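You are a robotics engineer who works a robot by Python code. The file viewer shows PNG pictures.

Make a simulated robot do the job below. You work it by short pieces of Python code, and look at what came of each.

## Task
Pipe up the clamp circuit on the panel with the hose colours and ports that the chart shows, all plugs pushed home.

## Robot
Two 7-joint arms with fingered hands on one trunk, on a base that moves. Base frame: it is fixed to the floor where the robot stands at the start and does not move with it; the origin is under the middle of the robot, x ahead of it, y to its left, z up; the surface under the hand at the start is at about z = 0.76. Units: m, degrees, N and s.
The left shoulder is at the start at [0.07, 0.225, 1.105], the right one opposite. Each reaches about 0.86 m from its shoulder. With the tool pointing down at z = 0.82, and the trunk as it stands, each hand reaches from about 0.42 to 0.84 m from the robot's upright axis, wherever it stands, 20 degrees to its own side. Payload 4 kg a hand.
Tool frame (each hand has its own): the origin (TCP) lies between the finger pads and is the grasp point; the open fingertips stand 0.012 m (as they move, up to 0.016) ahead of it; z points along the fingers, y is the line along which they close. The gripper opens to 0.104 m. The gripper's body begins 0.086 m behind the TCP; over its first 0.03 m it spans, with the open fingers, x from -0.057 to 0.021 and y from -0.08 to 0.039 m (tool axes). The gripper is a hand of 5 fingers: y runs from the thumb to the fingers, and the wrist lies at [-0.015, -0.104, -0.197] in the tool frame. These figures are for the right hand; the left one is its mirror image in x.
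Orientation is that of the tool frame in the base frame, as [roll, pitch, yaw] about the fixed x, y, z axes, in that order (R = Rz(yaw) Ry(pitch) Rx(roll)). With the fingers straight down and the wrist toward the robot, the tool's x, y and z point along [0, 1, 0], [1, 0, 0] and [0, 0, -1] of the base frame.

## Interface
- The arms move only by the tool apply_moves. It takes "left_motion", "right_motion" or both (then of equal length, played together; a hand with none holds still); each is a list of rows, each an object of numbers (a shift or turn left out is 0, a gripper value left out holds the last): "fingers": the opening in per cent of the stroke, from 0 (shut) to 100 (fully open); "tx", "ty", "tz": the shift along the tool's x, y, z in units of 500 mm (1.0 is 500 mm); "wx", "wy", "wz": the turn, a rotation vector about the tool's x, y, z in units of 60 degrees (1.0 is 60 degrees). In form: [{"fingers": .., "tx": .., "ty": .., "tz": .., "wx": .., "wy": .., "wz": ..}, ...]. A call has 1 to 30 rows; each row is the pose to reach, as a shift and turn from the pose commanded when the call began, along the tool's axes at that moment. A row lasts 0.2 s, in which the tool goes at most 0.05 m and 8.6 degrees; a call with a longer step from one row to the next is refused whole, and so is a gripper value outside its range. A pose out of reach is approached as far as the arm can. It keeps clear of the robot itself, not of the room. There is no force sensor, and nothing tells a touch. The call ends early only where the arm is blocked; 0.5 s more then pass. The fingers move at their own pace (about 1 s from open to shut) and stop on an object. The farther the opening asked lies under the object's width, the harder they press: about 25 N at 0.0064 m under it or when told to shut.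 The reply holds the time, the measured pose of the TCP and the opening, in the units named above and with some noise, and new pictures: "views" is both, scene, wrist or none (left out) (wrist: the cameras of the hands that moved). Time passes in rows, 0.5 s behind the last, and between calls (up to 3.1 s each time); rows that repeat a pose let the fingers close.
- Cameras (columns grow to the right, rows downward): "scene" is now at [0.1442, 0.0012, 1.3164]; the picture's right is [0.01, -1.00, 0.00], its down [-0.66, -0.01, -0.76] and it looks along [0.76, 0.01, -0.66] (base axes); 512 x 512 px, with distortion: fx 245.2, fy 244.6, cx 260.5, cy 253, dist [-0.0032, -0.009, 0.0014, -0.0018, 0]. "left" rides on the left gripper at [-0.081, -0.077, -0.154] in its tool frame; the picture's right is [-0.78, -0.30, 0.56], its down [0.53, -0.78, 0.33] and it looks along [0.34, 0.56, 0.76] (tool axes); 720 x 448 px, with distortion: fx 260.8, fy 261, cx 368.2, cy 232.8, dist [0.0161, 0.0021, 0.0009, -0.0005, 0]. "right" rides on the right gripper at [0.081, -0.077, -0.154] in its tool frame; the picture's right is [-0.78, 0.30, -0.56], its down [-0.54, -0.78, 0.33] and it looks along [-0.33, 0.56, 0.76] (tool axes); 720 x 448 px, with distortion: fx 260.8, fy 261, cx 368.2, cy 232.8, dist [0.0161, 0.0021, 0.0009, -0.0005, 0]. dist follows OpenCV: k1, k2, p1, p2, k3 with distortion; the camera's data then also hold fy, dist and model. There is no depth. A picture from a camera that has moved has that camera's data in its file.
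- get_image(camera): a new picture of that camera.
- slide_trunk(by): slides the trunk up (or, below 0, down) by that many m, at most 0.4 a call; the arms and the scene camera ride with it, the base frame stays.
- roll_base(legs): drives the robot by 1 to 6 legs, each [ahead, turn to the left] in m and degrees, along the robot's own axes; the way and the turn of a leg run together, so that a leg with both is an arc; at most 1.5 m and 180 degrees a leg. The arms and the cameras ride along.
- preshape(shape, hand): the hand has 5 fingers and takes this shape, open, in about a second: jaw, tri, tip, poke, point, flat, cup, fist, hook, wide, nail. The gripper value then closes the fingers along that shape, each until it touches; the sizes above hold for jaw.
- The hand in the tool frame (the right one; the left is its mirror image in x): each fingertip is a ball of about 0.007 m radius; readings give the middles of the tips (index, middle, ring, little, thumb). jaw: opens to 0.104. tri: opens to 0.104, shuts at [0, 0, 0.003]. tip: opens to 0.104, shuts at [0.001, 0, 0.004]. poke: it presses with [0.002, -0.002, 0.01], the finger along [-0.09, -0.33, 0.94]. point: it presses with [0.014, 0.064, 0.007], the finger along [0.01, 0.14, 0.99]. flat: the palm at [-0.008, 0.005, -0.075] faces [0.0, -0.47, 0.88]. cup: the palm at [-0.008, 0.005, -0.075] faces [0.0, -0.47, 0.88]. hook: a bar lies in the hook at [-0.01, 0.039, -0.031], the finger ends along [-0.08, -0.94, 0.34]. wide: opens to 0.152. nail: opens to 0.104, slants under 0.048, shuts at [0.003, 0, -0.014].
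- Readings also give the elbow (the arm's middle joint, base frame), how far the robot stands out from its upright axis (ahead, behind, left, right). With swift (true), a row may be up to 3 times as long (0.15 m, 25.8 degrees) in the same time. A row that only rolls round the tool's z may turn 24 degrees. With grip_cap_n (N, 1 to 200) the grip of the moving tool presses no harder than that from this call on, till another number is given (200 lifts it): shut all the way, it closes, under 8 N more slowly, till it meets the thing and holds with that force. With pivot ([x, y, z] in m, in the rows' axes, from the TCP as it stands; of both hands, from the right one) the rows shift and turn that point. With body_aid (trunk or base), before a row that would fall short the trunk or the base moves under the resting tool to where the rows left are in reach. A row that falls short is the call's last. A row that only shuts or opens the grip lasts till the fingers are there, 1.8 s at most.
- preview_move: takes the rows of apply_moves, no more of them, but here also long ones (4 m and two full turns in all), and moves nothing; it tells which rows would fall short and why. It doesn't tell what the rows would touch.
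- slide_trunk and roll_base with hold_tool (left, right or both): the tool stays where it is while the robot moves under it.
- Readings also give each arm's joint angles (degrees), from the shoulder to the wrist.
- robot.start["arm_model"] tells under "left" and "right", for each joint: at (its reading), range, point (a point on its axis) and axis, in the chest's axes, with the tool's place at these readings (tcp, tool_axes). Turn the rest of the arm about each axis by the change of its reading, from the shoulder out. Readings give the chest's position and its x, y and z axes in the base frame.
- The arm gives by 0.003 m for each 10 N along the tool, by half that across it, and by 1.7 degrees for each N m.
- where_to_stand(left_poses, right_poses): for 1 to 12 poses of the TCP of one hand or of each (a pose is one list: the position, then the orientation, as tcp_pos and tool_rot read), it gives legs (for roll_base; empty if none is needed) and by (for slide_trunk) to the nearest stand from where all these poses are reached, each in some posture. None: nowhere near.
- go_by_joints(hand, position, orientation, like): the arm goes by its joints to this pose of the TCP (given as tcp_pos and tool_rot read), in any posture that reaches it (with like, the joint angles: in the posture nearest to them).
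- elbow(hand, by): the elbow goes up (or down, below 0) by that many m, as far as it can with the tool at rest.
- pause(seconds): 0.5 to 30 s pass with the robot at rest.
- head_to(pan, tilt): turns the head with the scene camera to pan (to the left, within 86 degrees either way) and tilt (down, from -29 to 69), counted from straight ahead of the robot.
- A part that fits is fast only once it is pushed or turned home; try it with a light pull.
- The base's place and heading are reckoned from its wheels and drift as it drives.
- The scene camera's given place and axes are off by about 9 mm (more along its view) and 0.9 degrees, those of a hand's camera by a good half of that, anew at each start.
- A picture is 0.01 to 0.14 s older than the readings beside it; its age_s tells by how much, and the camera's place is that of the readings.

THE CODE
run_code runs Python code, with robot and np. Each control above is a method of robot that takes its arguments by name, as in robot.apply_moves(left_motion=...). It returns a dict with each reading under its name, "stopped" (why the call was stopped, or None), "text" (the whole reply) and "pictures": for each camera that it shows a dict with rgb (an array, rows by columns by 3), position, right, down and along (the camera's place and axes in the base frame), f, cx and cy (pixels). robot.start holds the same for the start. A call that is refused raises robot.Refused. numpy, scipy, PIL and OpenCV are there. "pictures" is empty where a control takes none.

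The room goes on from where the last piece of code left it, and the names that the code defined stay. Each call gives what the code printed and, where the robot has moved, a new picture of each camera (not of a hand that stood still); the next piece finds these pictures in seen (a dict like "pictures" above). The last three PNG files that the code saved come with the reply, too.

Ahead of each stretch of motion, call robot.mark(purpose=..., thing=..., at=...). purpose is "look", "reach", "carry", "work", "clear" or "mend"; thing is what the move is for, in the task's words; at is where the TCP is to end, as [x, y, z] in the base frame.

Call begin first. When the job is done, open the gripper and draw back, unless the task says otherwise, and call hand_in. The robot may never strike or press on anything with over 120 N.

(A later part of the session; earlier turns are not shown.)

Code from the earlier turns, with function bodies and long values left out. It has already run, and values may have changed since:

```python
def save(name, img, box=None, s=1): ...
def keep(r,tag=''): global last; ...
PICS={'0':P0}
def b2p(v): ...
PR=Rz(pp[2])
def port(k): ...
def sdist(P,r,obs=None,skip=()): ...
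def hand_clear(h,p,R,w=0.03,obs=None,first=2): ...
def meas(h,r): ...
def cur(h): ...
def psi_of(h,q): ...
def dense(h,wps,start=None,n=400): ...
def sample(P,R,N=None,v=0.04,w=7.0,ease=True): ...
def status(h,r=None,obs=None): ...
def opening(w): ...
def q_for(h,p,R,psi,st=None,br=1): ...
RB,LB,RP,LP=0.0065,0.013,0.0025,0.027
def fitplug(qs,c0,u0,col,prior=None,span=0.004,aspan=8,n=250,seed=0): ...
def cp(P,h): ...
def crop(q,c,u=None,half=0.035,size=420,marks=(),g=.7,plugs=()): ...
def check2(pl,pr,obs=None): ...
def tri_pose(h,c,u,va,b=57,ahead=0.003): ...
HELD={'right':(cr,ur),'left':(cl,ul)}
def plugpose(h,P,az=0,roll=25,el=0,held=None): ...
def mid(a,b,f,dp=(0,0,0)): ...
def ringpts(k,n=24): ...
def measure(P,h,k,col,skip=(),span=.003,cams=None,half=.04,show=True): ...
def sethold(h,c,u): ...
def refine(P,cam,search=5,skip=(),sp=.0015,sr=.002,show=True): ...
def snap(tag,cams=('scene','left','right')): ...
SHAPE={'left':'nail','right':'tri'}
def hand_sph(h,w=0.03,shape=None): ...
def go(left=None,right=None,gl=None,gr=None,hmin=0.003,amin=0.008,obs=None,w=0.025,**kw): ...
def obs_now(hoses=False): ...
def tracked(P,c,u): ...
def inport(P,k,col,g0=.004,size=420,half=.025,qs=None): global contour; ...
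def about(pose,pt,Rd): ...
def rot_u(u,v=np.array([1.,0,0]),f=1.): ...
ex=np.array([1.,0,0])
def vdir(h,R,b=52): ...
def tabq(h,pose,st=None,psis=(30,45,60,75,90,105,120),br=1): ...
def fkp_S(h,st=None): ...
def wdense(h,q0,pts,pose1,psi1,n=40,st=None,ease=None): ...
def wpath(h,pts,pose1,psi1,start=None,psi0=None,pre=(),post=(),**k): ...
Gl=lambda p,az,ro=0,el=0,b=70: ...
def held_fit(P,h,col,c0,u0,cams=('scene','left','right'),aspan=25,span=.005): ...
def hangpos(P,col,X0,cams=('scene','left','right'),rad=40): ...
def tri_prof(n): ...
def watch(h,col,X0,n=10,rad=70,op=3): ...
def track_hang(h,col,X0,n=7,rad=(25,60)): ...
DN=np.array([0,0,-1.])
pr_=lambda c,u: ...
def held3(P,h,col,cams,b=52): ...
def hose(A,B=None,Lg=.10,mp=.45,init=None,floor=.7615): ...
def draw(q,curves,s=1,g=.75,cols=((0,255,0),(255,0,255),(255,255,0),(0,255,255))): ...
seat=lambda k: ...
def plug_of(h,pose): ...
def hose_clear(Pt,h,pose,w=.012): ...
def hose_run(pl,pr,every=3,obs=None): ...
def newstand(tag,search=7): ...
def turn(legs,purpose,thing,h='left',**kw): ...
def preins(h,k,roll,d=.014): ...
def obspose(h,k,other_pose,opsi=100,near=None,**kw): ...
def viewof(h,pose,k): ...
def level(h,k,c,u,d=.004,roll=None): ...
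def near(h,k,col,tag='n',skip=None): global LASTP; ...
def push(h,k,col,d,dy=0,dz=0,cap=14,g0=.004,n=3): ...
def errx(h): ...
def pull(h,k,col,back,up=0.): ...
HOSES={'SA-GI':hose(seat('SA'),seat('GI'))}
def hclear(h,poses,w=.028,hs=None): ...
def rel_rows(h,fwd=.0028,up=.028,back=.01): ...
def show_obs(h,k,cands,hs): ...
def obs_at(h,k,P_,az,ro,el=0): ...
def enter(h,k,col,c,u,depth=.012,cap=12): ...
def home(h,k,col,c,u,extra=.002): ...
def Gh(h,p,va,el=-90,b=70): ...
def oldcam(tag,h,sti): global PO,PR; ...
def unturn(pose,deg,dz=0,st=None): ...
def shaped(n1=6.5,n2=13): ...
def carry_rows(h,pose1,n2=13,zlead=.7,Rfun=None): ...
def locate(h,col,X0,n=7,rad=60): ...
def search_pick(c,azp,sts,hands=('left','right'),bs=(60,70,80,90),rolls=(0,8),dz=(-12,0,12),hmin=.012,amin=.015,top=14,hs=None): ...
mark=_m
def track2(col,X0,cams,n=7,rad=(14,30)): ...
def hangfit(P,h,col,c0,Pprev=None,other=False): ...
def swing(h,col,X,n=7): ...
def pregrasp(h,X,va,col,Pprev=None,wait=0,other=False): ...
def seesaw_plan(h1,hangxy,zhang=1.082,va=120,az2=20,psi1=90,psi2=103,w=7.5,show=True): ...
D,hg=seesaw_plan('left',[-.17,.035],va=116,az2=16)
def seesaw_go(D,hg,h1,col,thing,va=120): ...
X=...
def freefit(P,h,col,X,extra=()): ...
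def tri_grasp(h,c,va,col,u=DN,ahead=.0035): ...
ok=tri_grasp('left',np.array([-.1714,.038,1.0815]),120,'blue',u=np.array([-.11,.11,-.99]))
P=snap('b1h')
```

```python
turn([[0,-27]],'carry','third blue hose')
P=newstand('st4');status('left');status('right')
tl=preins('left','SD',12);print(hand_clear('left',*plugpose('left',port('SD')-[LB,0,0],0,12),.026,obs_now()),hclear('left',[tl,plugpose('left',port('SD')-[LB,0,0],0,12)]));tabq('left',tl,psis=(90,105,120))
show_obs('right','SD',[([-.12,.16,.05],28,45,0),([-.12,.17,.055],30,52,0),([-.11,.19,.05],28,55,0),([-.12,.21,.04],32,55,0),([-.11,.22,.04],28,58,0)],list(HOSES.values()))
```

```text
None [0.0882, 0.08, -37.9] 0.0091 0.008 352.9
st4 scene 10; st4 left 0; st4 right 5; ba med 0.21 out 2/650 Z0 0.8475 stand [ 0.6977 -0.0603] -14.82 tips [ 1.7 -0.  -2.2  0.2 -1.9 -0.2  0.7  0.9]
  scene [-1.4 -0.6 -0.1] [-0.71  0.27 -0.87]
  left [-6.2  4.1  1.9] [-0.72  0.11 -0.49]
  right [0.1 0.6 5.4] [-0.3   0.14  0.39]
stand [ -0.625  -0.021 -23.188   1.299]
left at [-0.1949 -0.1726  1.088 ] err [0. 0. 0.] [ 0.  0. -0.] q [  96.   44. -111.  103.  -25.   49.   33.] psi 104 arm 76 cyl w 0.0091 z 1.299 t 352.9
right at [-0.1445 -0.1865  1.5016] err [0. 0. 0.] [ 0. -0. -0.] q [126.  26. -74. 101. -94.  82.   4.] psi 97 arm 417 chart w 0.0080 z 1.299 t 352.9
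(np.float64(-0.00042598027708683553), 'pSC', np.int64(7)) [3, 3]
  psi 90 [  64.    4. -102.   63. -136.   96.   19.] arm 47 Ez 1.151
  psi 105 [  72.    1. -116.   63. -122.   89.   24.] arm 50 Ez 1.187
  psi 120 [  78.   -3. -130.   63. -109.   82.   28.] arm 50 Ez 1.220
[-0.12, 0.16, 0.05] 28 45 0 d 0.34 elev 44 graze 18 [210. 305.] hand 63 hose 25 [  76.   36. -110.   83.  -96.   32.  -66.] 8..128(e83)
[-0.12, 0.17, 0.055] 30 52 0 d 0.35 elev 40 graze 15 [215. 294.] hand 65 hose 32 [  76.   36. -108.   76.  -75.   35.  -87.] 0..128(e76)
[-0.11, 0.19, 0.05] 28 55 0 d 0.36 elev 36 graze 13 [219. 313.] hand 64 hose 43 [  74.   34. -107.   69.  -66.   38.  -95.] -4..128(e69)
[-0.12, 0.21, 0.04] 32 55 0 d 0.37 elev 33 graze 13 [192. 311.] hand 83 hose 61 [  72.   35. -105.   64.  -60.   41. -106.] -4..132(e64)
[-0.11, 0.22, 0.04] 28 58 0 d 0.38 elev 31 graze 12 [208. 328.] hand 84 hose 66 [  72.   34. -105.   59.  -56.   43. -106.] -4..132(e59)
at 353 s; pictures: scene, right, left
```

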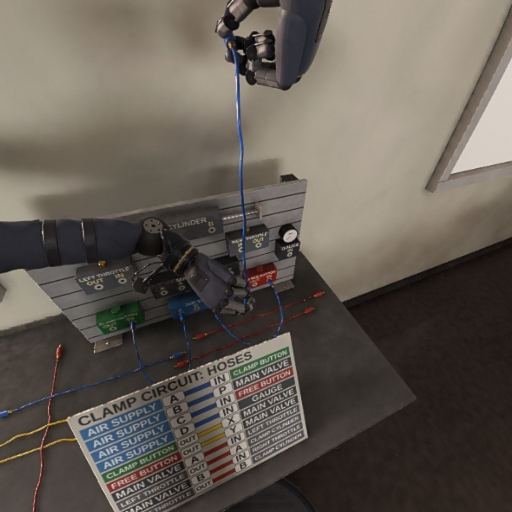

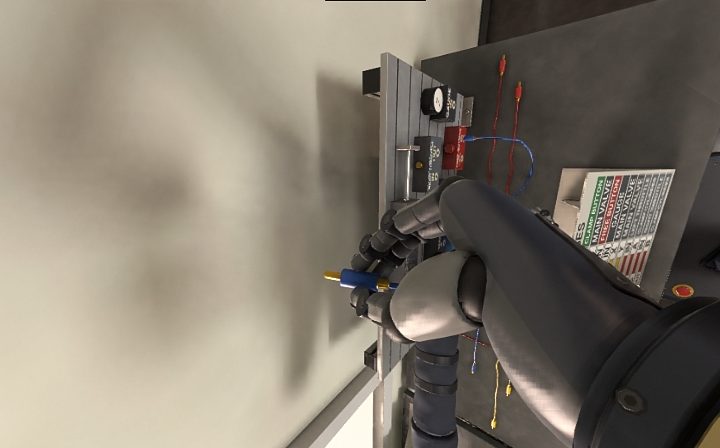

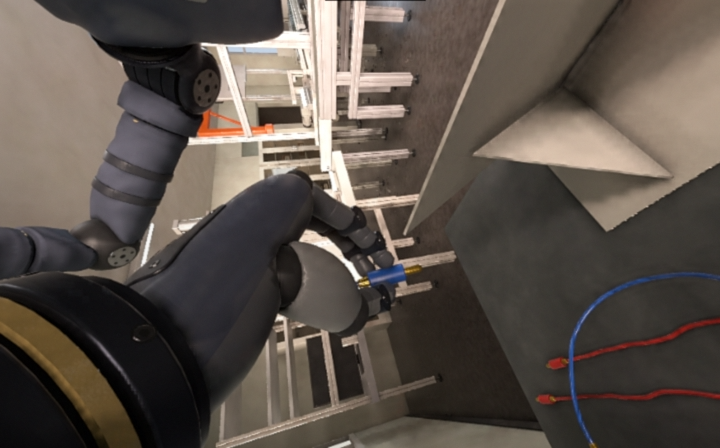

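```python
HOSES['SC-FI']=hose(seat('SC'),seat('FI'))
tl=preins('left','SD',5);print(hand_clear('left',*plugpose('left',port('SD')-[LB,0,0],0,5),.022,obs_now()));tabq('left',tl,psis=(105,))
ob=obs_at('right','SD',[-.125,.185,.05],30,50)
dl=wpath('left',[[-.13,-.14,1.07],[-.09,-.14,.97],[-.068,-.162,.885]],tl,104)
dr=wpath('right',[[-.12,-.31,1.3],[-.10,-.39,1.08],[-.11,-.38,.96]],ob,102)
n=max(len(sample(*dl)),len(sample(*dr)));pl,pr=sample(*dl,N=n),sample(*dr,N=n)
check2(pl,pr);_=hose_run(pl,pr,3);print(hclear('left',pl,.013),hclear('right',pr,.013))
```

```text
(np.float64(0.002547310530701733), 'pSC', np.int64(7))
  psi 105 [  70.   -3. -117.   55. -122.   94.   18.] arm 45 Ez 1.178
left n 20 min mg 20 arm 45 hand -11 minq6 50 end q [  70.   -3. -117.   55. -122.   94.   18.]
right n 20 min mg 34 arm 175 hand 81 minq6 40 end q [ 68.  38. -97.  76. -85.  40. -86.]
sep 79
0 dist 0.413 ends 0.383 low 1.102 xmin -0.212 clear L 11 R 17 room 105 chart
3 dist 0.351 ends 0.326 low 1.092 xmin -0.246 clear L 15 R 12 room 129 chart
6 dist 0.308 ends 0.291 low 1.063 xmin -0.245 clear L 18 R 14 room 113 chart
9 dist 0.302 ends 0.293 low 1.004 xmin -0.226 clear L 19 R 18 room 63 chart
12 dist 0.291 ends 0.288 low 0.948 xmin -0.214 clear L 20 R 21 room 59 chart
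15 dist 0.245 ends 0.249 low 0.895 xmin -0.223 clear L 21 R 20 room 73 pSC
18 dist 0.206 ends 0.215 low 0.815 xmin -0.227 clear L 20 R 21 room 49 pSC
19 dist 0.201 ends 0.210 low 0.804 xmin -0.228 clear L 20 R 21 room 40 chartbase
[257, 254, 243, 231, 220, 210, 195, 177, 156, 136, 117, 100, 84, 69, 55, 42, 31, 21, 15, 13] [596, 575, 545, 515, 485, 452, 419, 386, 353, 322, 290, 259, 227, 194, 161, 130, 100, 73, 54, 44]
at 353 s; pictures: none, as the robot has not moved
```

```python
print([(int(a[0]*1e3),a[1]) for a in[hand_clear('left',*x,.013,obs_now()) for x in pl]])
def best_way(h,pts,pose1,psi,dxs=(0,-.015,-.03,-.045),ease=None):
    o,Q=wdense(h,q_for(h,*cur(h),psi_of(h,np.array(last[h+'_joint angles']))),pts,pose1,psi,ease=ease);ob_=obs_now();best=None;f=np.arange(1,len(o)+1)/len(o)
    for d1 in(0,-.02,-.04,-.06):
        for d2 in(.01,0,-.015,-.03,-.045):
            bump=np.interp(f,[0,.3,.6,.85,1],[0,d1,d2,d2*.4,0]);oo=[(p+[b,0,0],R) for (p,R),b in zip(o,bump)]
            hc=min(hand_clear(h,*x,.013,ob_)[0] for x in oo[:int(.85*len(oo))]);v=min(hc,.028)+.05*(d1+d2)*(d1+d2<0)
            if best is None or v>best[0]: best=(v,hc,d1,d2,oo)
    print('way',best[1:4]);return dense(h,best[4])
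dl=best_way('left',[[-.13,-.14,1.07],[-.09,-.14,.97],[-.068,-.162,.885]],tl,104)
n=max(len(sample(*dl)),len(sample(*dr)));pl,pr=sample(*dl,N=n),sample(*dr,N=n)
check2(pl,pr);_=hose_run(pl,pr,2);print([(int(a[0]*1e3),a[1]) for a in[hand_clear('left',*x,.013,obs_now()) for x in pl]])
```

```text
[(61, 'cyl'), (60, 'cyl'), (58, 'cyl'), (40, 'cyl'), (26, 'cyl'), (14, 'cyl'), (5, 'cyl'), (-2, 'cyl'), (-7, 'cyl'), (-10, 'cyl'), (-10, 'cyl'), (-8, 'cyl'), (-3, 'cyl'), (3, 'cyl'), (14, 'cyl'), (27, 'rt'), (33, 'rt'), (23, 'pSC'), (16, 'pSC'), (13, 'pSC')]
way (np.float64(0.03307919767613652), -0.04, -0.045)
left n 20 min mg 20 arm 45 hand 33 minq6 50 end q [  70.   -3. -117.   55. -122.   94.   18.]
right n 20 min mg 34 arm 175 hand 81 minq6 40 end q [ 68.  38. -97.  76. -85.  40. -86.]
sep 79
0 dist 0.413 ends 0.383 low 1.102 xmin -0.212 clear L 11 R 17 room 103 chart
2 dist 0.372 ends 0.344 low 1.097 xmin -0.249 clear L 14 R 12 room 110 chart
4 dist 0.336 ends 0.312 low 1.085 xmin -0.260 clear L 16 R 12 room 109 chart
6 dist 0.310 ends 0.292 low 1.063 xmin -0.263 clear L 18 R 13 room 94 chart
8 dist 0.303 ends 0.291 low 1.025 xmin -0.253 clear L 19 R 15 room 60 chart
10 dist 0.303 ends 0.296 low 0.984 xmin -0.240 clear L 20 R 18 room 29 chart
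12 dist 0.291 ends 0.288 low 0.948 xmin -0.231 clear L 21 R 19 room 40 chart
14 dist 0.259 ends 0.262 low 0.913 xmin -0.231 clear L 21 R 19 room 74 chart
16 dist 0.229 ends 0.236 low 0.869 xmin -0.230 clear L 20 R 20 room 72 pSC
18 dist 0.206 ends 0.215 low 0.815 xmin -0.228 clear L 20 R 21 room 49 chartbase
19 dist 0.201 ends 0.210 low 0.804 xmin -0.228 clear L 20 R 21 room 40 chartbase
[(64, 'cyl'), (67, 'cyl'), (72, 'cyl'), (63, 'cyl'), (55, 'cyl'), (51, 'cyl'), (45, 'cyl'), (39, 'cyl'), (35, 'cyl'), (33, 'cyl'), (33, 'cyl'), (34, 'cyl'), (33, 'cyl'), (34, 'cyl'), (39, 'cyl'), (45, 'rt'), (45, 'pSC'), (27, 'pSC'), (17, 'pSC'), (13, 'pSC')]
at 353 s; pictures: none, as the robot has not moved
```

```python
mark('carry','blue hose plug to air supply D',tl[0])
ok=go(left=pl,right=pr,gl=0,gr=0,w=.013)
if ok: P=snap('sd1');c,u,im,qs=measure(P,'left','SD','blue');save('a.png',im)
```

```text
left at [-0.0473 -0.1653  0.8513] err [-0.6  1.2  0.2] [ 0.1 -0.1 -0.1] q [  74.   -6. -125.   55. -114.   90.   20.] psi 113 arm 46 chart w 0.0076 z 1.298 t 358.2
right at [-0.125  -0.353   0.8975] err [0.2 2.9 1. ] [-0.1 -0.   0.1] q [ 66.  38. -92.  76. -88.  42. -85.] psi 93 arm 185 chart w 0.0080 z 1.298 t 358.2
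left P MB Y SB SD shift [-0.3  0.1 -0.6] [ 0.15 -0.11 -0.13] res 0.14
right MB Y SD FO shift [ 0.2 -0.1 -1.8] [-0.06 -0.01  0.05] res 0.07
tip-port mm [-13.5   0.9   0.5] az -0.4 el 3.9 vs held [0.5 0.9 0.5] [39.0, 26.0]
at 358 s; pictures: scene, right, left, a.png
```

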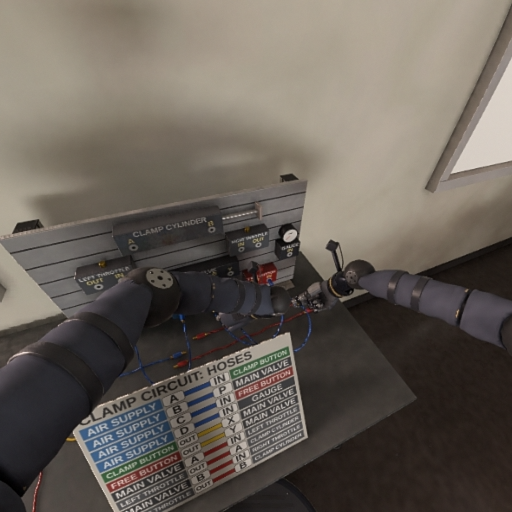

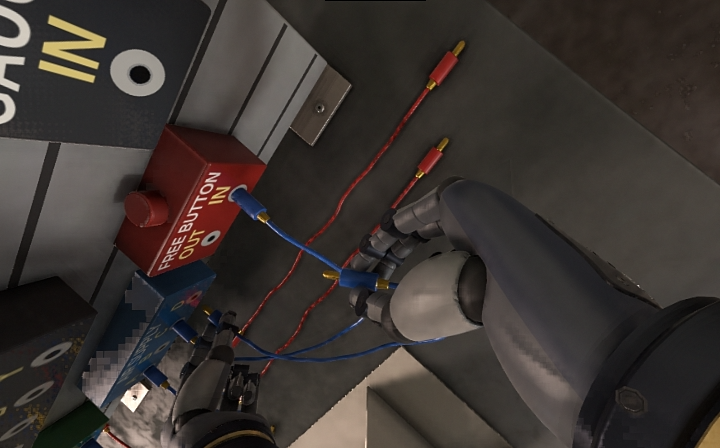

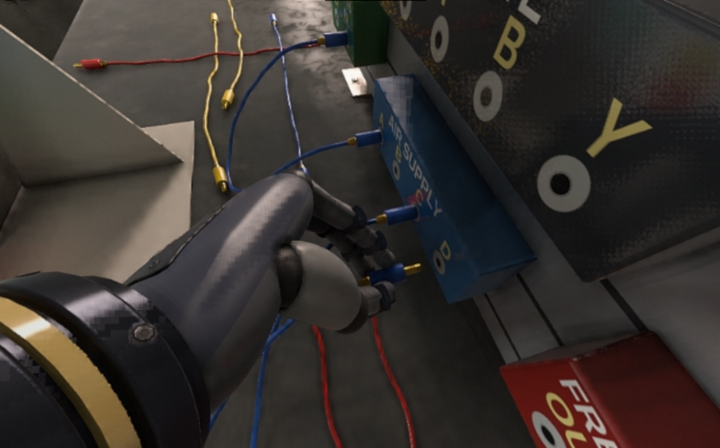

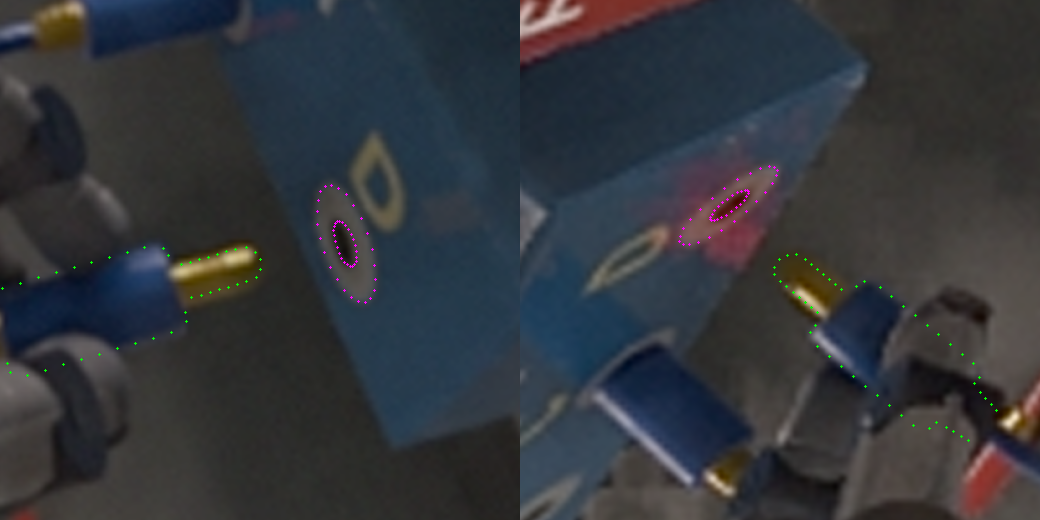

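```python
sethold('left',c,u);print(HELD['left'],np.degrees(np.arctan2(abs(HELD['left'][1][0]),HELD['left'][1][2])))
def homeclear(h,k,rolls):
    for ro in rolls:
        ps=plugpose(h,port(k)-[LB-.002,0,0],0,ro);S_=hand_sph(h,.013);d,who,nm=sdist(S_[:,:3]@ps[1].T+ps[0],S_[:,3],obs_now());i=np.argsort(d)[:4]
        print(ro,[(int(j),int(d[j]*1e3),nm[who[j]]) for j in i],'camera',[(int(d[j]*1e3),nm[who[j]]) for j in(-4,-3)])
homeclear('left','SD',(5,10,15))
```

```text
(array([-0.0026, -0.0013,  0.0082]), array([-0.8547, -0.0207,  0.5187])) 58.75029382988768
5 [(0, 2, 'sup'), (2, 6, 'sup'), (1, 8, 'sup'), (22, 8, 'rt')] camera [(17, 'rt'), (8, 'rt')]
10 [(0, 2, 'sup'), (2, 6, 'sup'), (7, 7, 'pSC'), (1, 8, 'sup')] camera [(17, 'rt'), (8, 'rt')]
15 [(0, 2, 'sup'), (2, 6, 'sup'), (7, 6, 'pSC'), (1, 8, 'sup')] camera [(17, 'rt'), (8, 'rt')]
at 358 s; pictures: none, as the robot has not moved
```

```python
def level(h,k,c,u,d=.004,roll=None,f=1.):
    sethold(h,c,u);p1=about(cur(h),c+LP*u,rot_u(u,f=f));tipt=HELD[h][0]+LP*HELD[h][1]
    tgt=(port(k)-[d,0,0]-p1[1]@tipt,p1[1]);rows=sample(*dense(h,[tgt]),v=.006,w=3,N=3,ease=False)
    return go(**{h:rows,'g'+h[0]:0},w=.013)
mark('work','push blue plug home in air supply D',plugpose('left',port('SD')-[LB,0,0],0,5)[0])
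ok=level('left','SD',c,u,f=.6)
c,u=near('left','SD','blue')
```

```text
left at [-0.0376 -0.1663  0.8522] err [-0.5  0.8 -0.8] [ 0.1 -0.   0.2] q [  71.   -4. -118.   51. -118.   92.   15.] psi 107 arm 59 chart w 0.0076 z 1.299 t 359.1
left P MB Y SB shift [-0.1  0.5 -0.2] [ 0.09 -0.06 -0.07] res 0.13
right Y FO GA shift [ 0.6  0.8 -1.3] [-0.   -0.02  0.02] res 0.11
tip-port mm [-3.5  0.   0.5] az -1.4 el 4.6 vs held [0.5 0.  0.5] [36.0, 22.0]
at 359 s; pictures: scene, left, a.png
```

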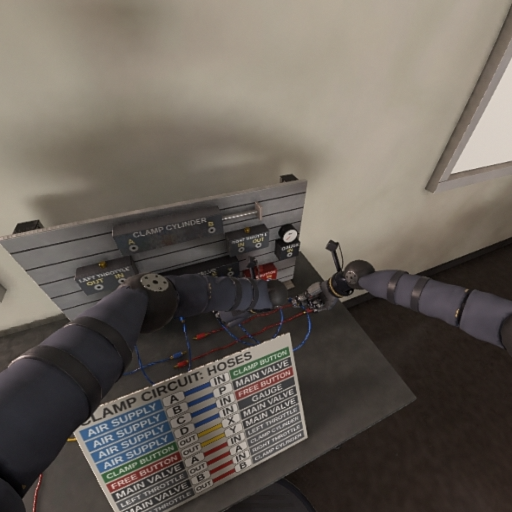

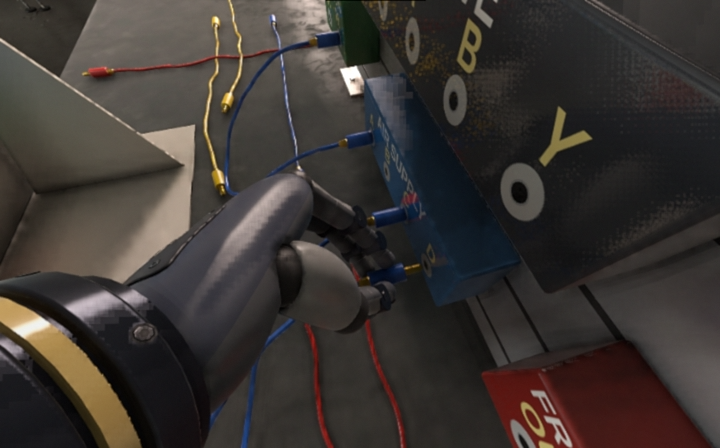

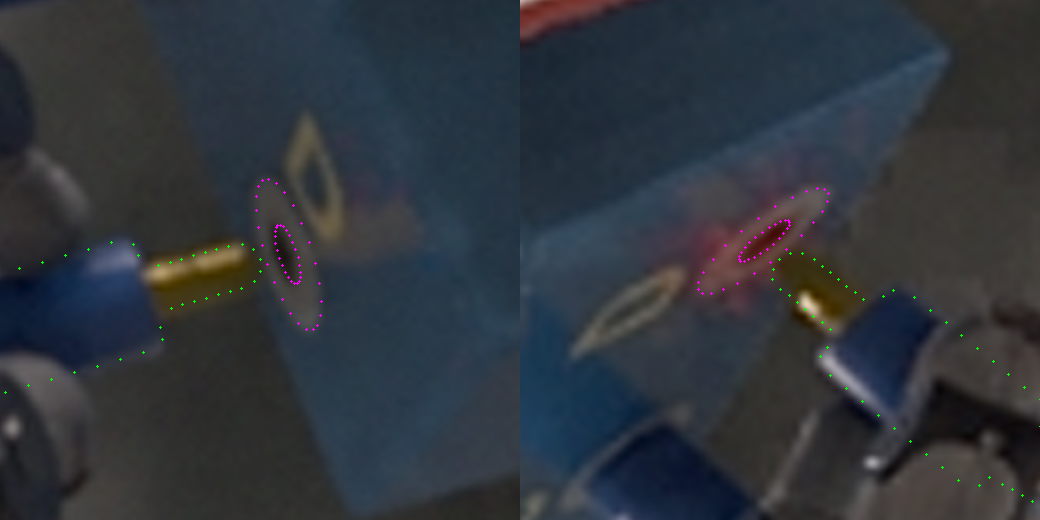

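```python
def enter(h,k,col,c,u,depth=.012,cap=12,frot=.7):
    sethold(h,c,u);R=rot_u(u,f=frot)@cur(h)[1];ct,ut=HELD[h];uu=R@ut;v=vdir(h,R,52);v[0]=0;rows=[]
    for d in(-.0025,-.0005,.002,.005,.0085,depth):
        f=np.clip((d-.0005)/.0045,0,1);w=uu*(1-f)+ex*f
        rows.append((port(k)+d*ex-LP*w-R@ct-v*.0009*np.clip((d-.004)/.005,0,1),R))
    ok=go(**{h:rows,'g'+h[0]:0},grip_cap_n=cap,hmin=-.002,w=.013)
    P=snap('e');c,u,im=inport(P,k,col,g0=.018-depth);save('a.png',im);return c,u
tip=c+LP*u;u=np.array([1,-.014,.05]);u/=np.linalg.norm(u);c=tip-LP*u
c,u=enter('left','SD','blue',c,u,depth=.011,frot=0.15,cap=11)
```

```text
left at [-0.0231 -0.1668  0.8522] err [-3.3  1.2  0.2] [0.1 0.1 0.1] q [  66.   -3. -107.   47. -129.   95.    9.] psi 95 arm 63 chart w 0.0050 z 1.299 t 360.8
track [ 0.  -0.2  0.2] ncc 0.77
track [-0.1  0.2  0.5] ncc 0.80
SD gap 6.2 az -1.1 el 3.6 centre off [ 0.6 -1.3] [18.0, 16.0]
at 361 s; pictures: scene, left, a.png
```

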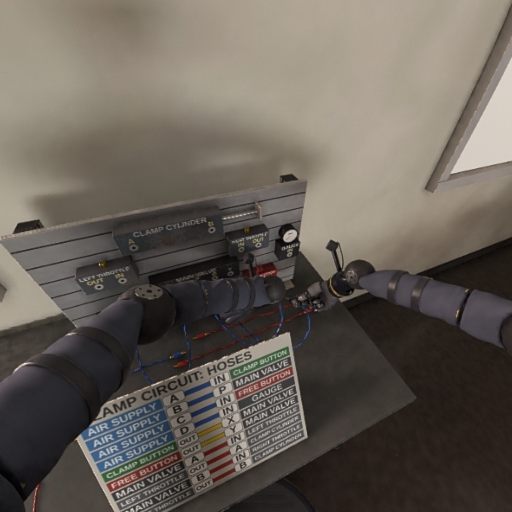

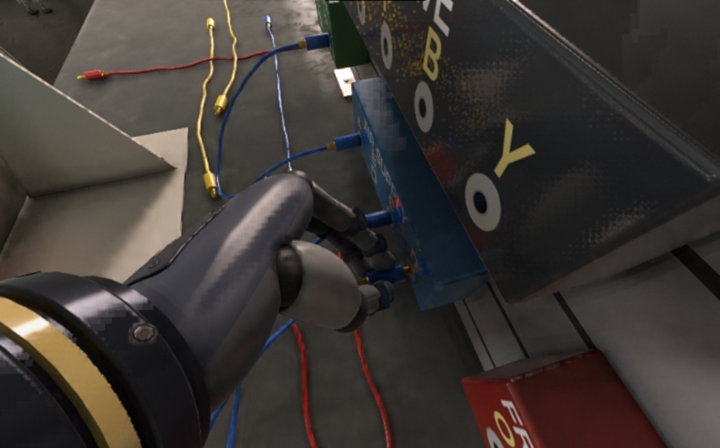

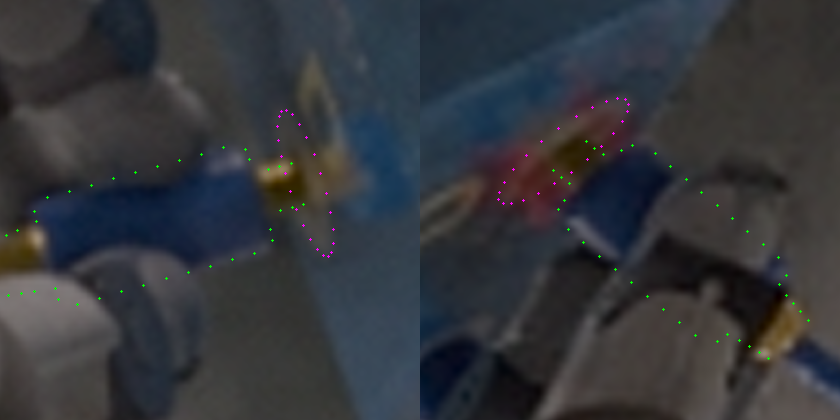

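```python
c,u=push('left','SD','blue',.008,-.0004,.0005,g0=.001,n=4)
```

```text
left at [-0.0151 -0.1672  0.8527] err [-7.2  1.6  0.6] [0.  0.2 0.1] q [  64.   -3. -100.   46. -136.   96.    6.] psi 87 arm 60 chart w 0.0051 z 1.298 t 361.9
track [-0.1 -0.6 -0.1] ncc 0.71
track [-0.1  0.4  0.4] ncc 0.74
SD gap 3.6 az -0.3 el 1.8 centre off [ 0.1 -0.6] [14.0, 14.0]
at 362 s; pictures: scene, left, a.png
```

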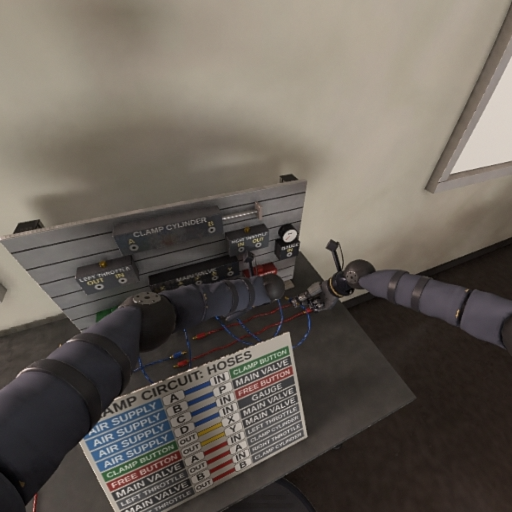

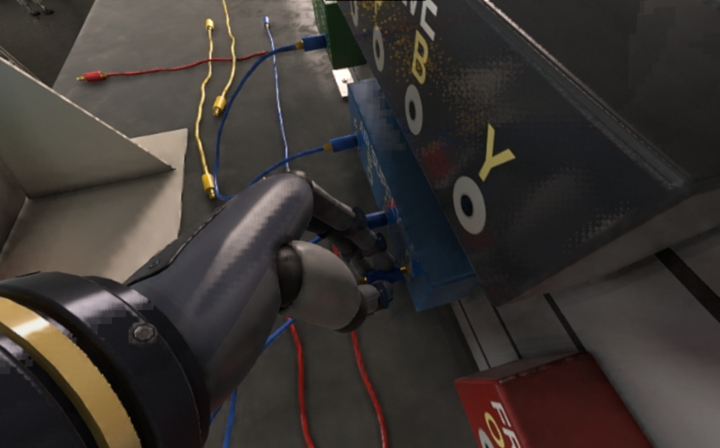

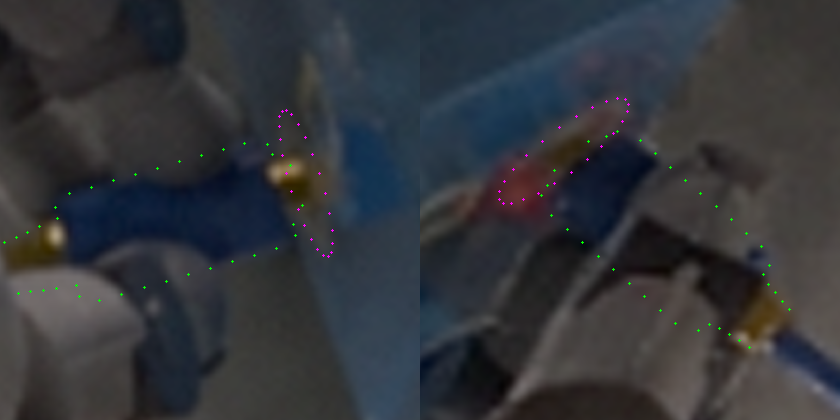

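```python
c,u=push('left','SD','blue',0,-.0002,-.002,g0=.001,n=2)
```

```text
left at [-0.0151 -0.1674  0.8507] err [-6.4  1.9  2.2] [0.  0.1 0.3] q [  64.   -3. -100.   45. -136.   96.    6.] psi 87 arm 60 chart w 0.0052 z 1.298 t 362.5
track [-0.3 -0.7 -0.1] ncc 0.67
track [-0.2  0.4  0.4] ncc 0.74
SD gap 4.4 az -0.9 el 4.8 centre off [ 0.3 -1.6] [15.0, 9.0]
at 363 s; pictures: scene, a.png
```

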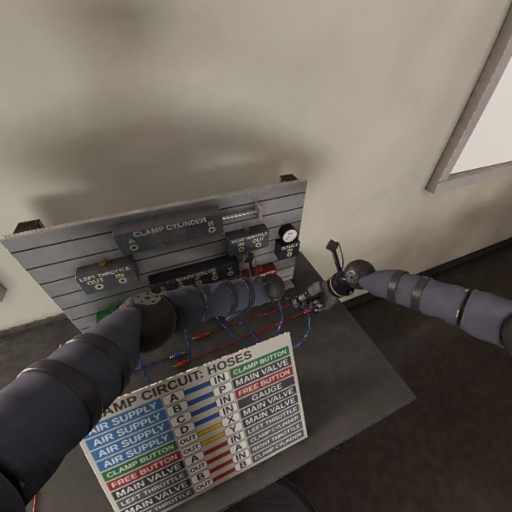

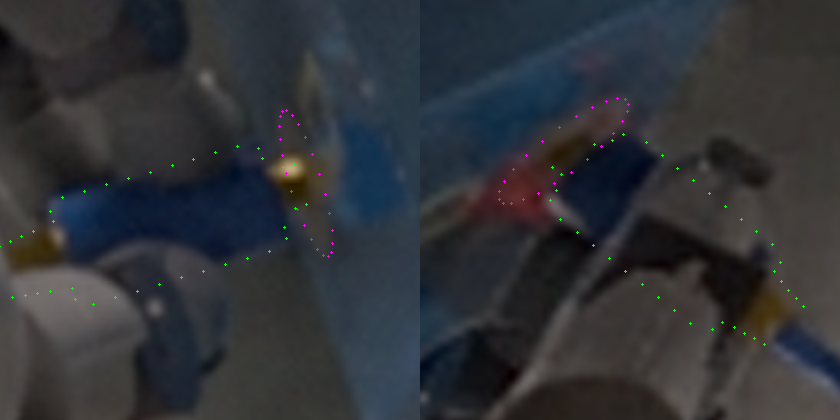

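```python
P=PICS['e'];qs=tracked(P,port('SD')-[LB+.004,0,0],ex);cam=qs[0]['position'];print('camera',cam.round(4))
pm,Rm=meas('left',last);pose=(b2p(pm),PR.T@Rm);S_=hand_sph('left',.013);Cc=S_[:,:3]@pose[1].T+pose[0];d,who,nm=sdist(Cc,S_[:,3],obs_now());print([(int(j),int(d[j]*1e3),nm[who[j]]) for j in np.argsort(d)[:6]],d[-4:].round(3))
qsn=refine(P,'scene');box=np.array([[0,y,z] for y in(-.315,-.258,-.201) for z in(1.032,1.104)])
save('a.png',np.hstack([crop(qsn,cam,half=.07,size=600,marks=[cam[None],box]),crop(qs[1],port('SD')-[.03,-.02,0],half=.06,size=600,g=.55)]))
```

```text
track [-0.3 -0.7 -0. ] ncc 0.65
track [-0.2  0.4  0.4] ncc 0.74
camera [-0.041  -0.2289  1.0289]
[(0, 6, 'sup'), (7, 7, 'pSC'), (2, 10, 'sup'), (1, 12, 'sup'), (22, 15, 'rt'), (8, 16, 'pSC')] [0.025 0.015 0.053 0.078]
scene CA CB LO LI RI RO P MB Y GA shift [-0.1 -0.1  0.2] [-0.01 -0.01 -0.03] res 0.12
at 363 s; pictures: a.png
```

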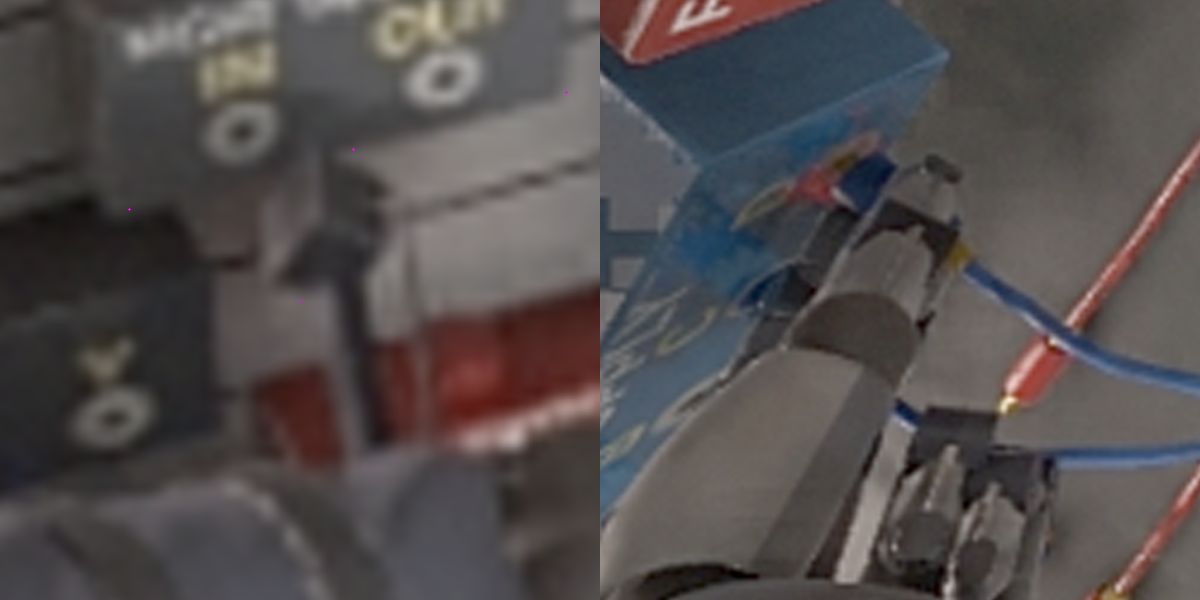

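```python
c,u=push('left','SD','blue',0,.0003,.0035,g0=.001,n=4)
```

```text
left at [-0.0151 -0.1671  0.8542] err [-5.9  0.9  0.4] [0.1 0.3 0.1] q [  64.   -3. -100.   46. -136.   97.    5.] psi 87 arm 62 chart w 0.0058 z 1.299 t 363.6
track [-0.5 -0.7 -0.1] ncc 0.68
track [-0.5  0.8  1. ] ncc 0.76
SD gap 3.3 az -0.7 el 1.6 centre off [ 0.3 -0.5] [13.0, 14.0]
at 364 s; pictures: scene, a.png
```

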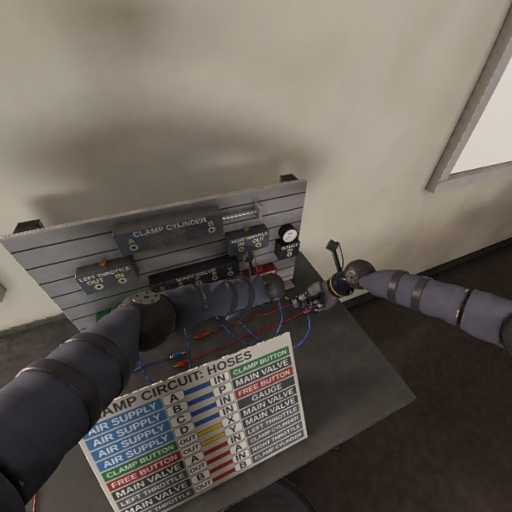

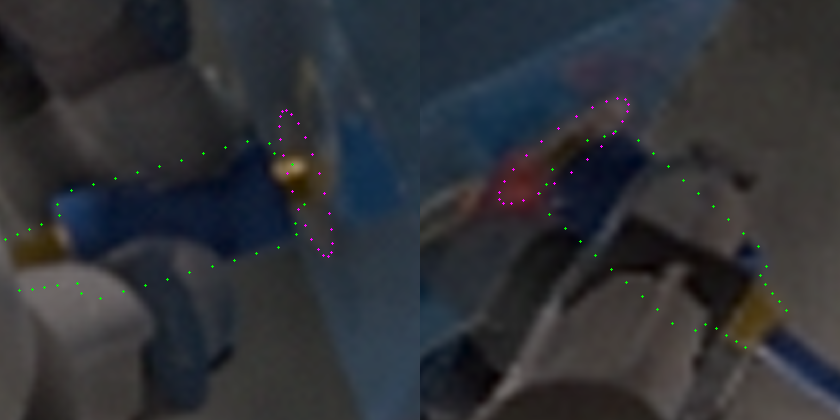

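```python
p,R=cur('left')
rows=[(p+np.array([.001*f,dy,-.0012*f]),R) for f,dy in((.5,-.001),(1,-.002),(1,-.0007),(1,.0007),(1,.0017),(1,.0005),(1,-.0003))]
ok=go(left=rows,gl=0,grip_cap_n=20,hmin=-.008,w=.013)
P=snap('e');c,u,im=inport(P,'SD','blue',g0=.001);save('a.png',im)
```

```text
left at [-0.0141 -0.1674  0.853 ] err [-5.4 -0.   2. ] [ 0.   0.  -0.1] q [  64.   -3. -100.   45. -136.   96.    5.] psi 87 arm 61 chart w 0.0056 z 1.299 t 365.3
track [ 0.2 -0.4 -0.3] ncc 0.61
track [-0.5  0.7  0.8] ncc 0.68
SD gap 2.3 az 1.2 el 1.1 centre off [-0.4 -0.4] [11.0, 14.0]
at 365 s; pictures: scene, a.png
```

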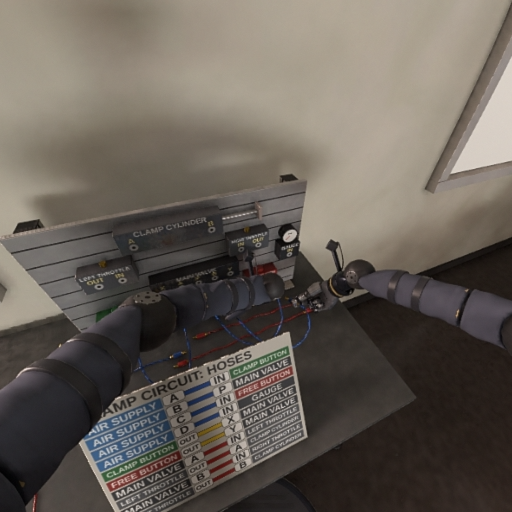

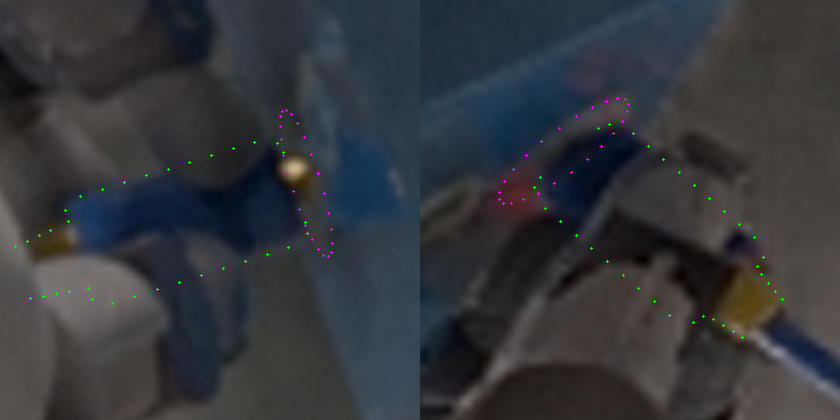

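```python
p,R=cur('left');p1=np.array([-.0225,-.1670,.8528])
mark('mend','blue plug in air supply D',p1)
rows=[(p+[-.005,0,0],R),(p+[-.006,0,0],R),((p+[-.006,0,0]+p1)/2,R),(p1,R),(p1,R)]+[(p1,R)]*5
ok=go(left=rows,gl=[0,opening(.019),opening(.019),opening(.019),opening(.019)]+[0]*5,grip_cap_n=14,hmin=-.008,w=.013)
P=snap('e');c,u,im=inport(P,'SD','blue',g0=.002);save('b.png',im)
```

```text
left at [-0.0225 -0.167   0.8528] err [-0.4  1.9  0.3] [ 0.  -0.   0.1] q [  64.   -2. -100.   47. -136.   97.    6.] psi 87 arm 62 chart w 0.0084 z 1.299 t 368.2
track [-0.9 -0.1  0.1] ncc 0.69
track [-0.4 -0.3 -0.6] ncc 0.77
SD gap 2.1 az -0.5 el 5.5 centre off [ 0.2 -1.7] [12.0, 8.0]
at 368 s; pictures: scene, left, b.png
```

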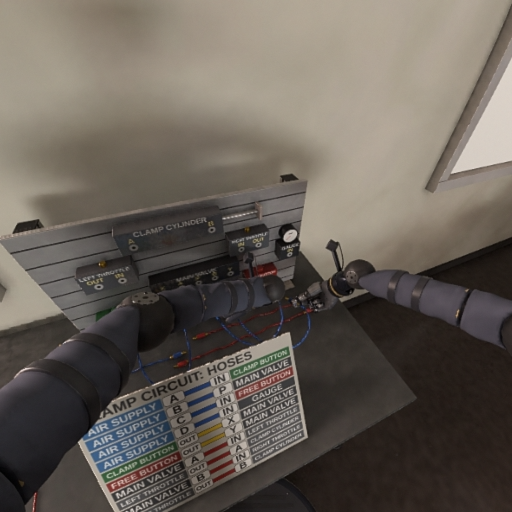

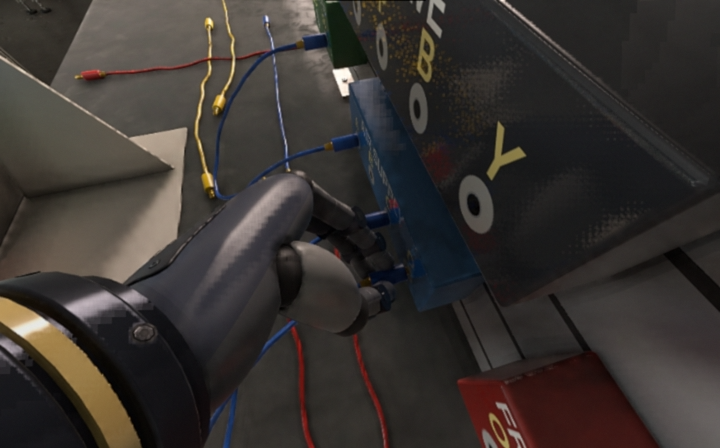

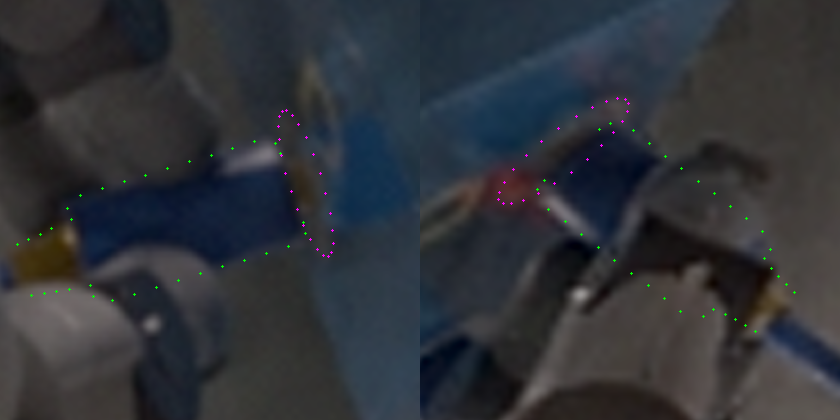

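```python
K=port('SD');axis=K-np.outer(np.arange(0,.06,.004),ex)
qs=tracked(P,K-[LB+.002,0,0],ex)
qr2=refine(P,'right',skip=('SD',));ql2=refine(P,'left',skip=('SD',))
save('a.png',np.hstack([crop(q,K-[.02,0,0],half=.03,size=700,g=.5,marks=[axis,ringpts('SD')[:24]],plugs=[(K-[LB+.002,0,0],ex)]) for q in(ql2,qr2)]))
```

```text
track [-0.9 -0.1  0.1] ncc 0.69
track [-0.4 -0.3 -0.6] ncc 0.77
right MB Y SB FO GA shift [ 0.4 -0.1 -1.5] [-0.01  0.03  0.09] res 0.14
left P MB Y SB shift [-0.6  0.7 -0.5] [ 0.02 -0.01 -0.09] res 0.14
at 368 s; pictures: a.png
```

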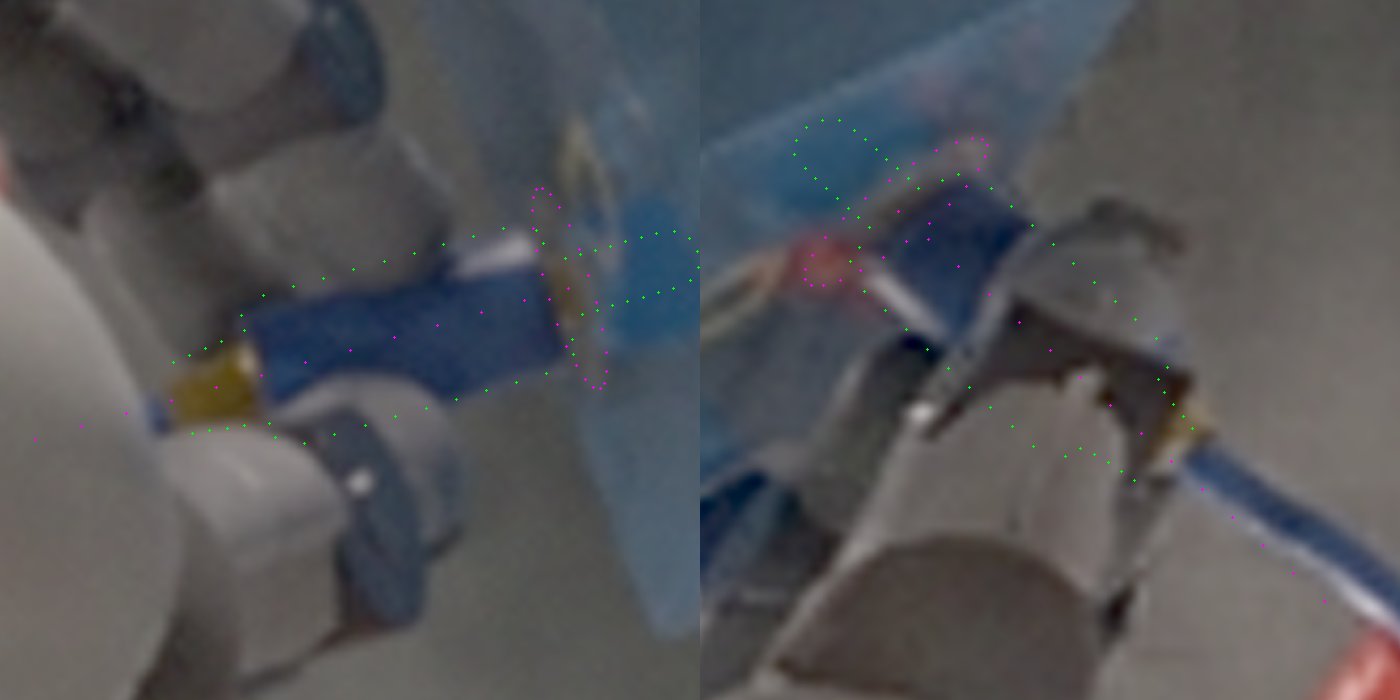

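```python
mark('work','push blue plug home in air supply D',cur('left')[0]+.0075*ex)
p,R=cur('left')
rows=[(p+np.array([d,-.0002,dz]),R) for d,dz in((.001,.0012),(.003,.0014),(.0055,.001),(.0075,.0005))]
ok=go(left=rows,gl=0,grip_cap_n=16,hmin=-.008,w=.013)
P=snap('e');c,u,im=inport(P,'SD','blue',g0=.001)
def axisview(P,h,k,gap,size=520):
    K=port(k);axis=K-np.outer(np.arange(0,.06,.004),ex);qs=tracked(P,K-[LB+gap,0,0],ex)
    return np.hstack([crop(q,K-[.018,0,0],half=.028,size=size,g=.55,marks=[axis,ringpts(k)[:24]],plugs=[(K-[LB+gap,0,0],ex)]) for q in qs])
save('a.png',axisview(P,'left','SD',0))
```

```text
left at [-0.015  -0.1672  0.8533] err [-6.8  0.4  0.7] [0.  0.3 0.1] q [  64.   -3. -100.   46. -136.   96.    6.] psi 87 arm 61 chart w 0.0076 z 1.298 t 369.3
track [-0.3  0.   0.3] ncc 0.68
track [-0.8  0.8  0.5] ncc 0.74
SD gap 2.4 az -0.3 el 2.3 centre off [ 0.1 -0.7] [9.0, 10.0]
track [-0.3  0.   0.2] ncc 0.68
track [-0.8  0.8  0.5] ncc 0.74
at 369 s; pictures: scene, a.png
```

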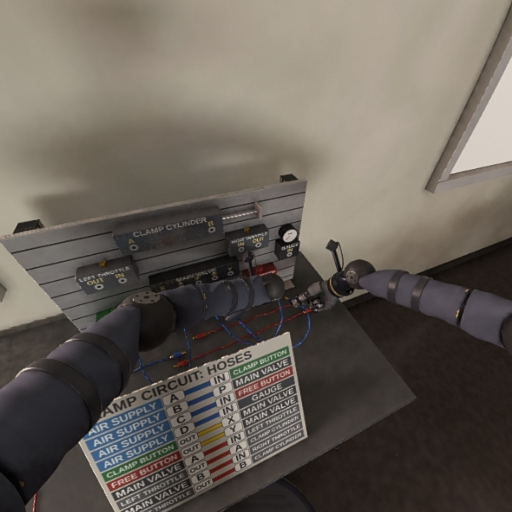

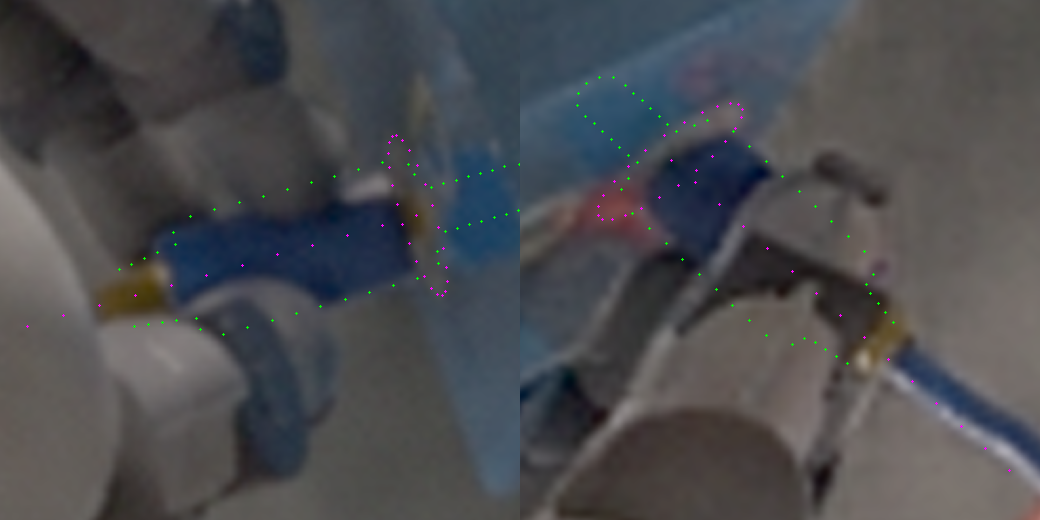

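```python
p,R=cur('left')
ok=go(left=[(p+np.array([0,0,dz]),R) for dz in(.001,.002)],gl=0,hmin=-.008,w=.013)
P=snap('e');c,u,im=inport(P,'SD','blue',g0=.001);save('a.png',axisview(P,'left','SD',0))
```

```text
left at [-0.015  -0.1672  0.8553] err [-5.2  0.3 -0.5] [0.  0.3 0. ] q [  64.   -3. -100.   46. -136.   96.    5.] psi 87 arm 62 chart w 0.0076 z 1.298 t 369.9
track [-0.9 -0.1 -0.2] ncc 0.57
track [-0.9  0.7  0.5] ncc 0.74
SD gap 3.1 az 1.5 el -0.6 centre off [-0.4  0.3] [12.0, 9.0]
track [-0.9 -0.1 -0.2] ncc 0.58
track [-0.8  0.7  0.5] ncc 0.74
at 370 s; pictures: scene, a.png
```

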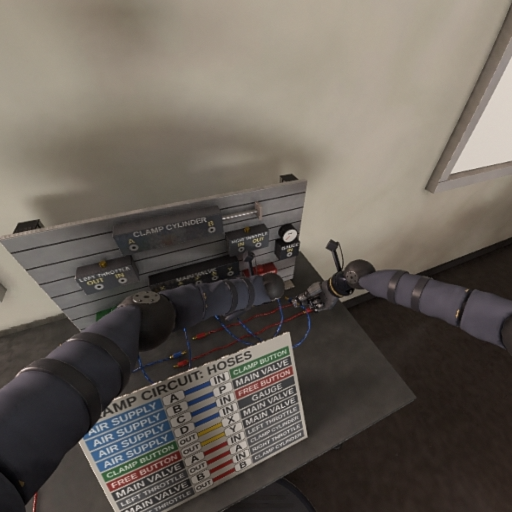

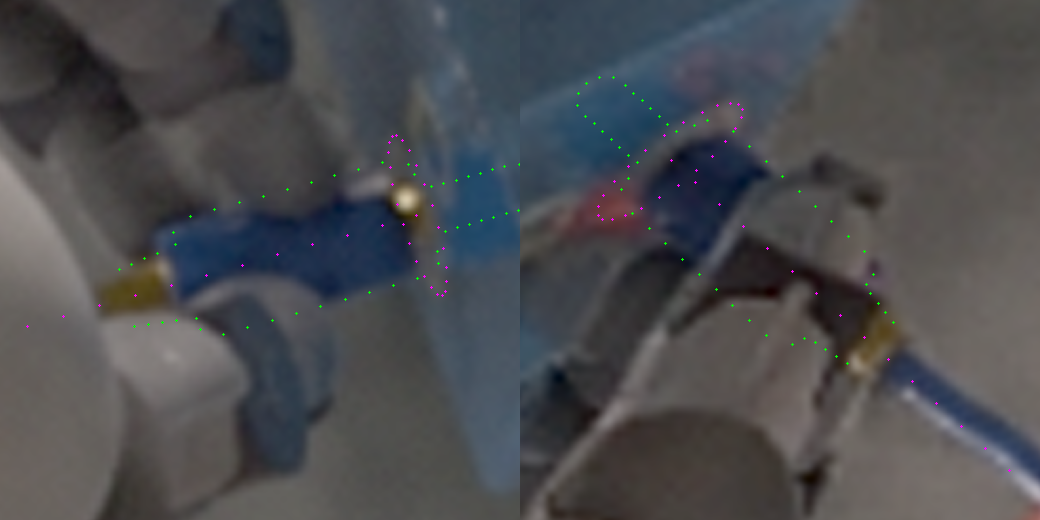

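```python
p,R=cur('left')
ok=go(left=[(p+np.array(d),R) for d in([0,0,0],[.0015,.0002,-.0004],[.003,.0003,-.0009],[.0045,.0003,-.0014],[.0045,.0003,-.0014])],gl=0,grip_cap_n=25,hmin=-.01,w=.013)
P=snap('e');c,u,im=inport(P,'SD','blue',g0=.001);save('a.png',axisview(P,'left','SD',0))
```

```text
left at [-0.0105 -0.1669  0.8539] err [-7.  -0.4  1.7] [0.  0.2 0.1] q [  64.   -3. -100.   45. -136.   96.    5.] psi 88 arm 63 chart w 0.0053 z 1.298 t 370.9
track [-0.3 -0.7  0.3] ncc 0.54
track [-0.4 -0.2 -0.1] ncc 0.70
SD gap -0.5 az 1.6 el 0.4 centre off [-0.5 -0.2] [10.0, 10.0]
track [-0.3 -0.7  0.3] ncc 0.54
track [-0.4 -0.2 -0.1] ncc 0.70
at 371 s; pictures: scene, left, a.png
```

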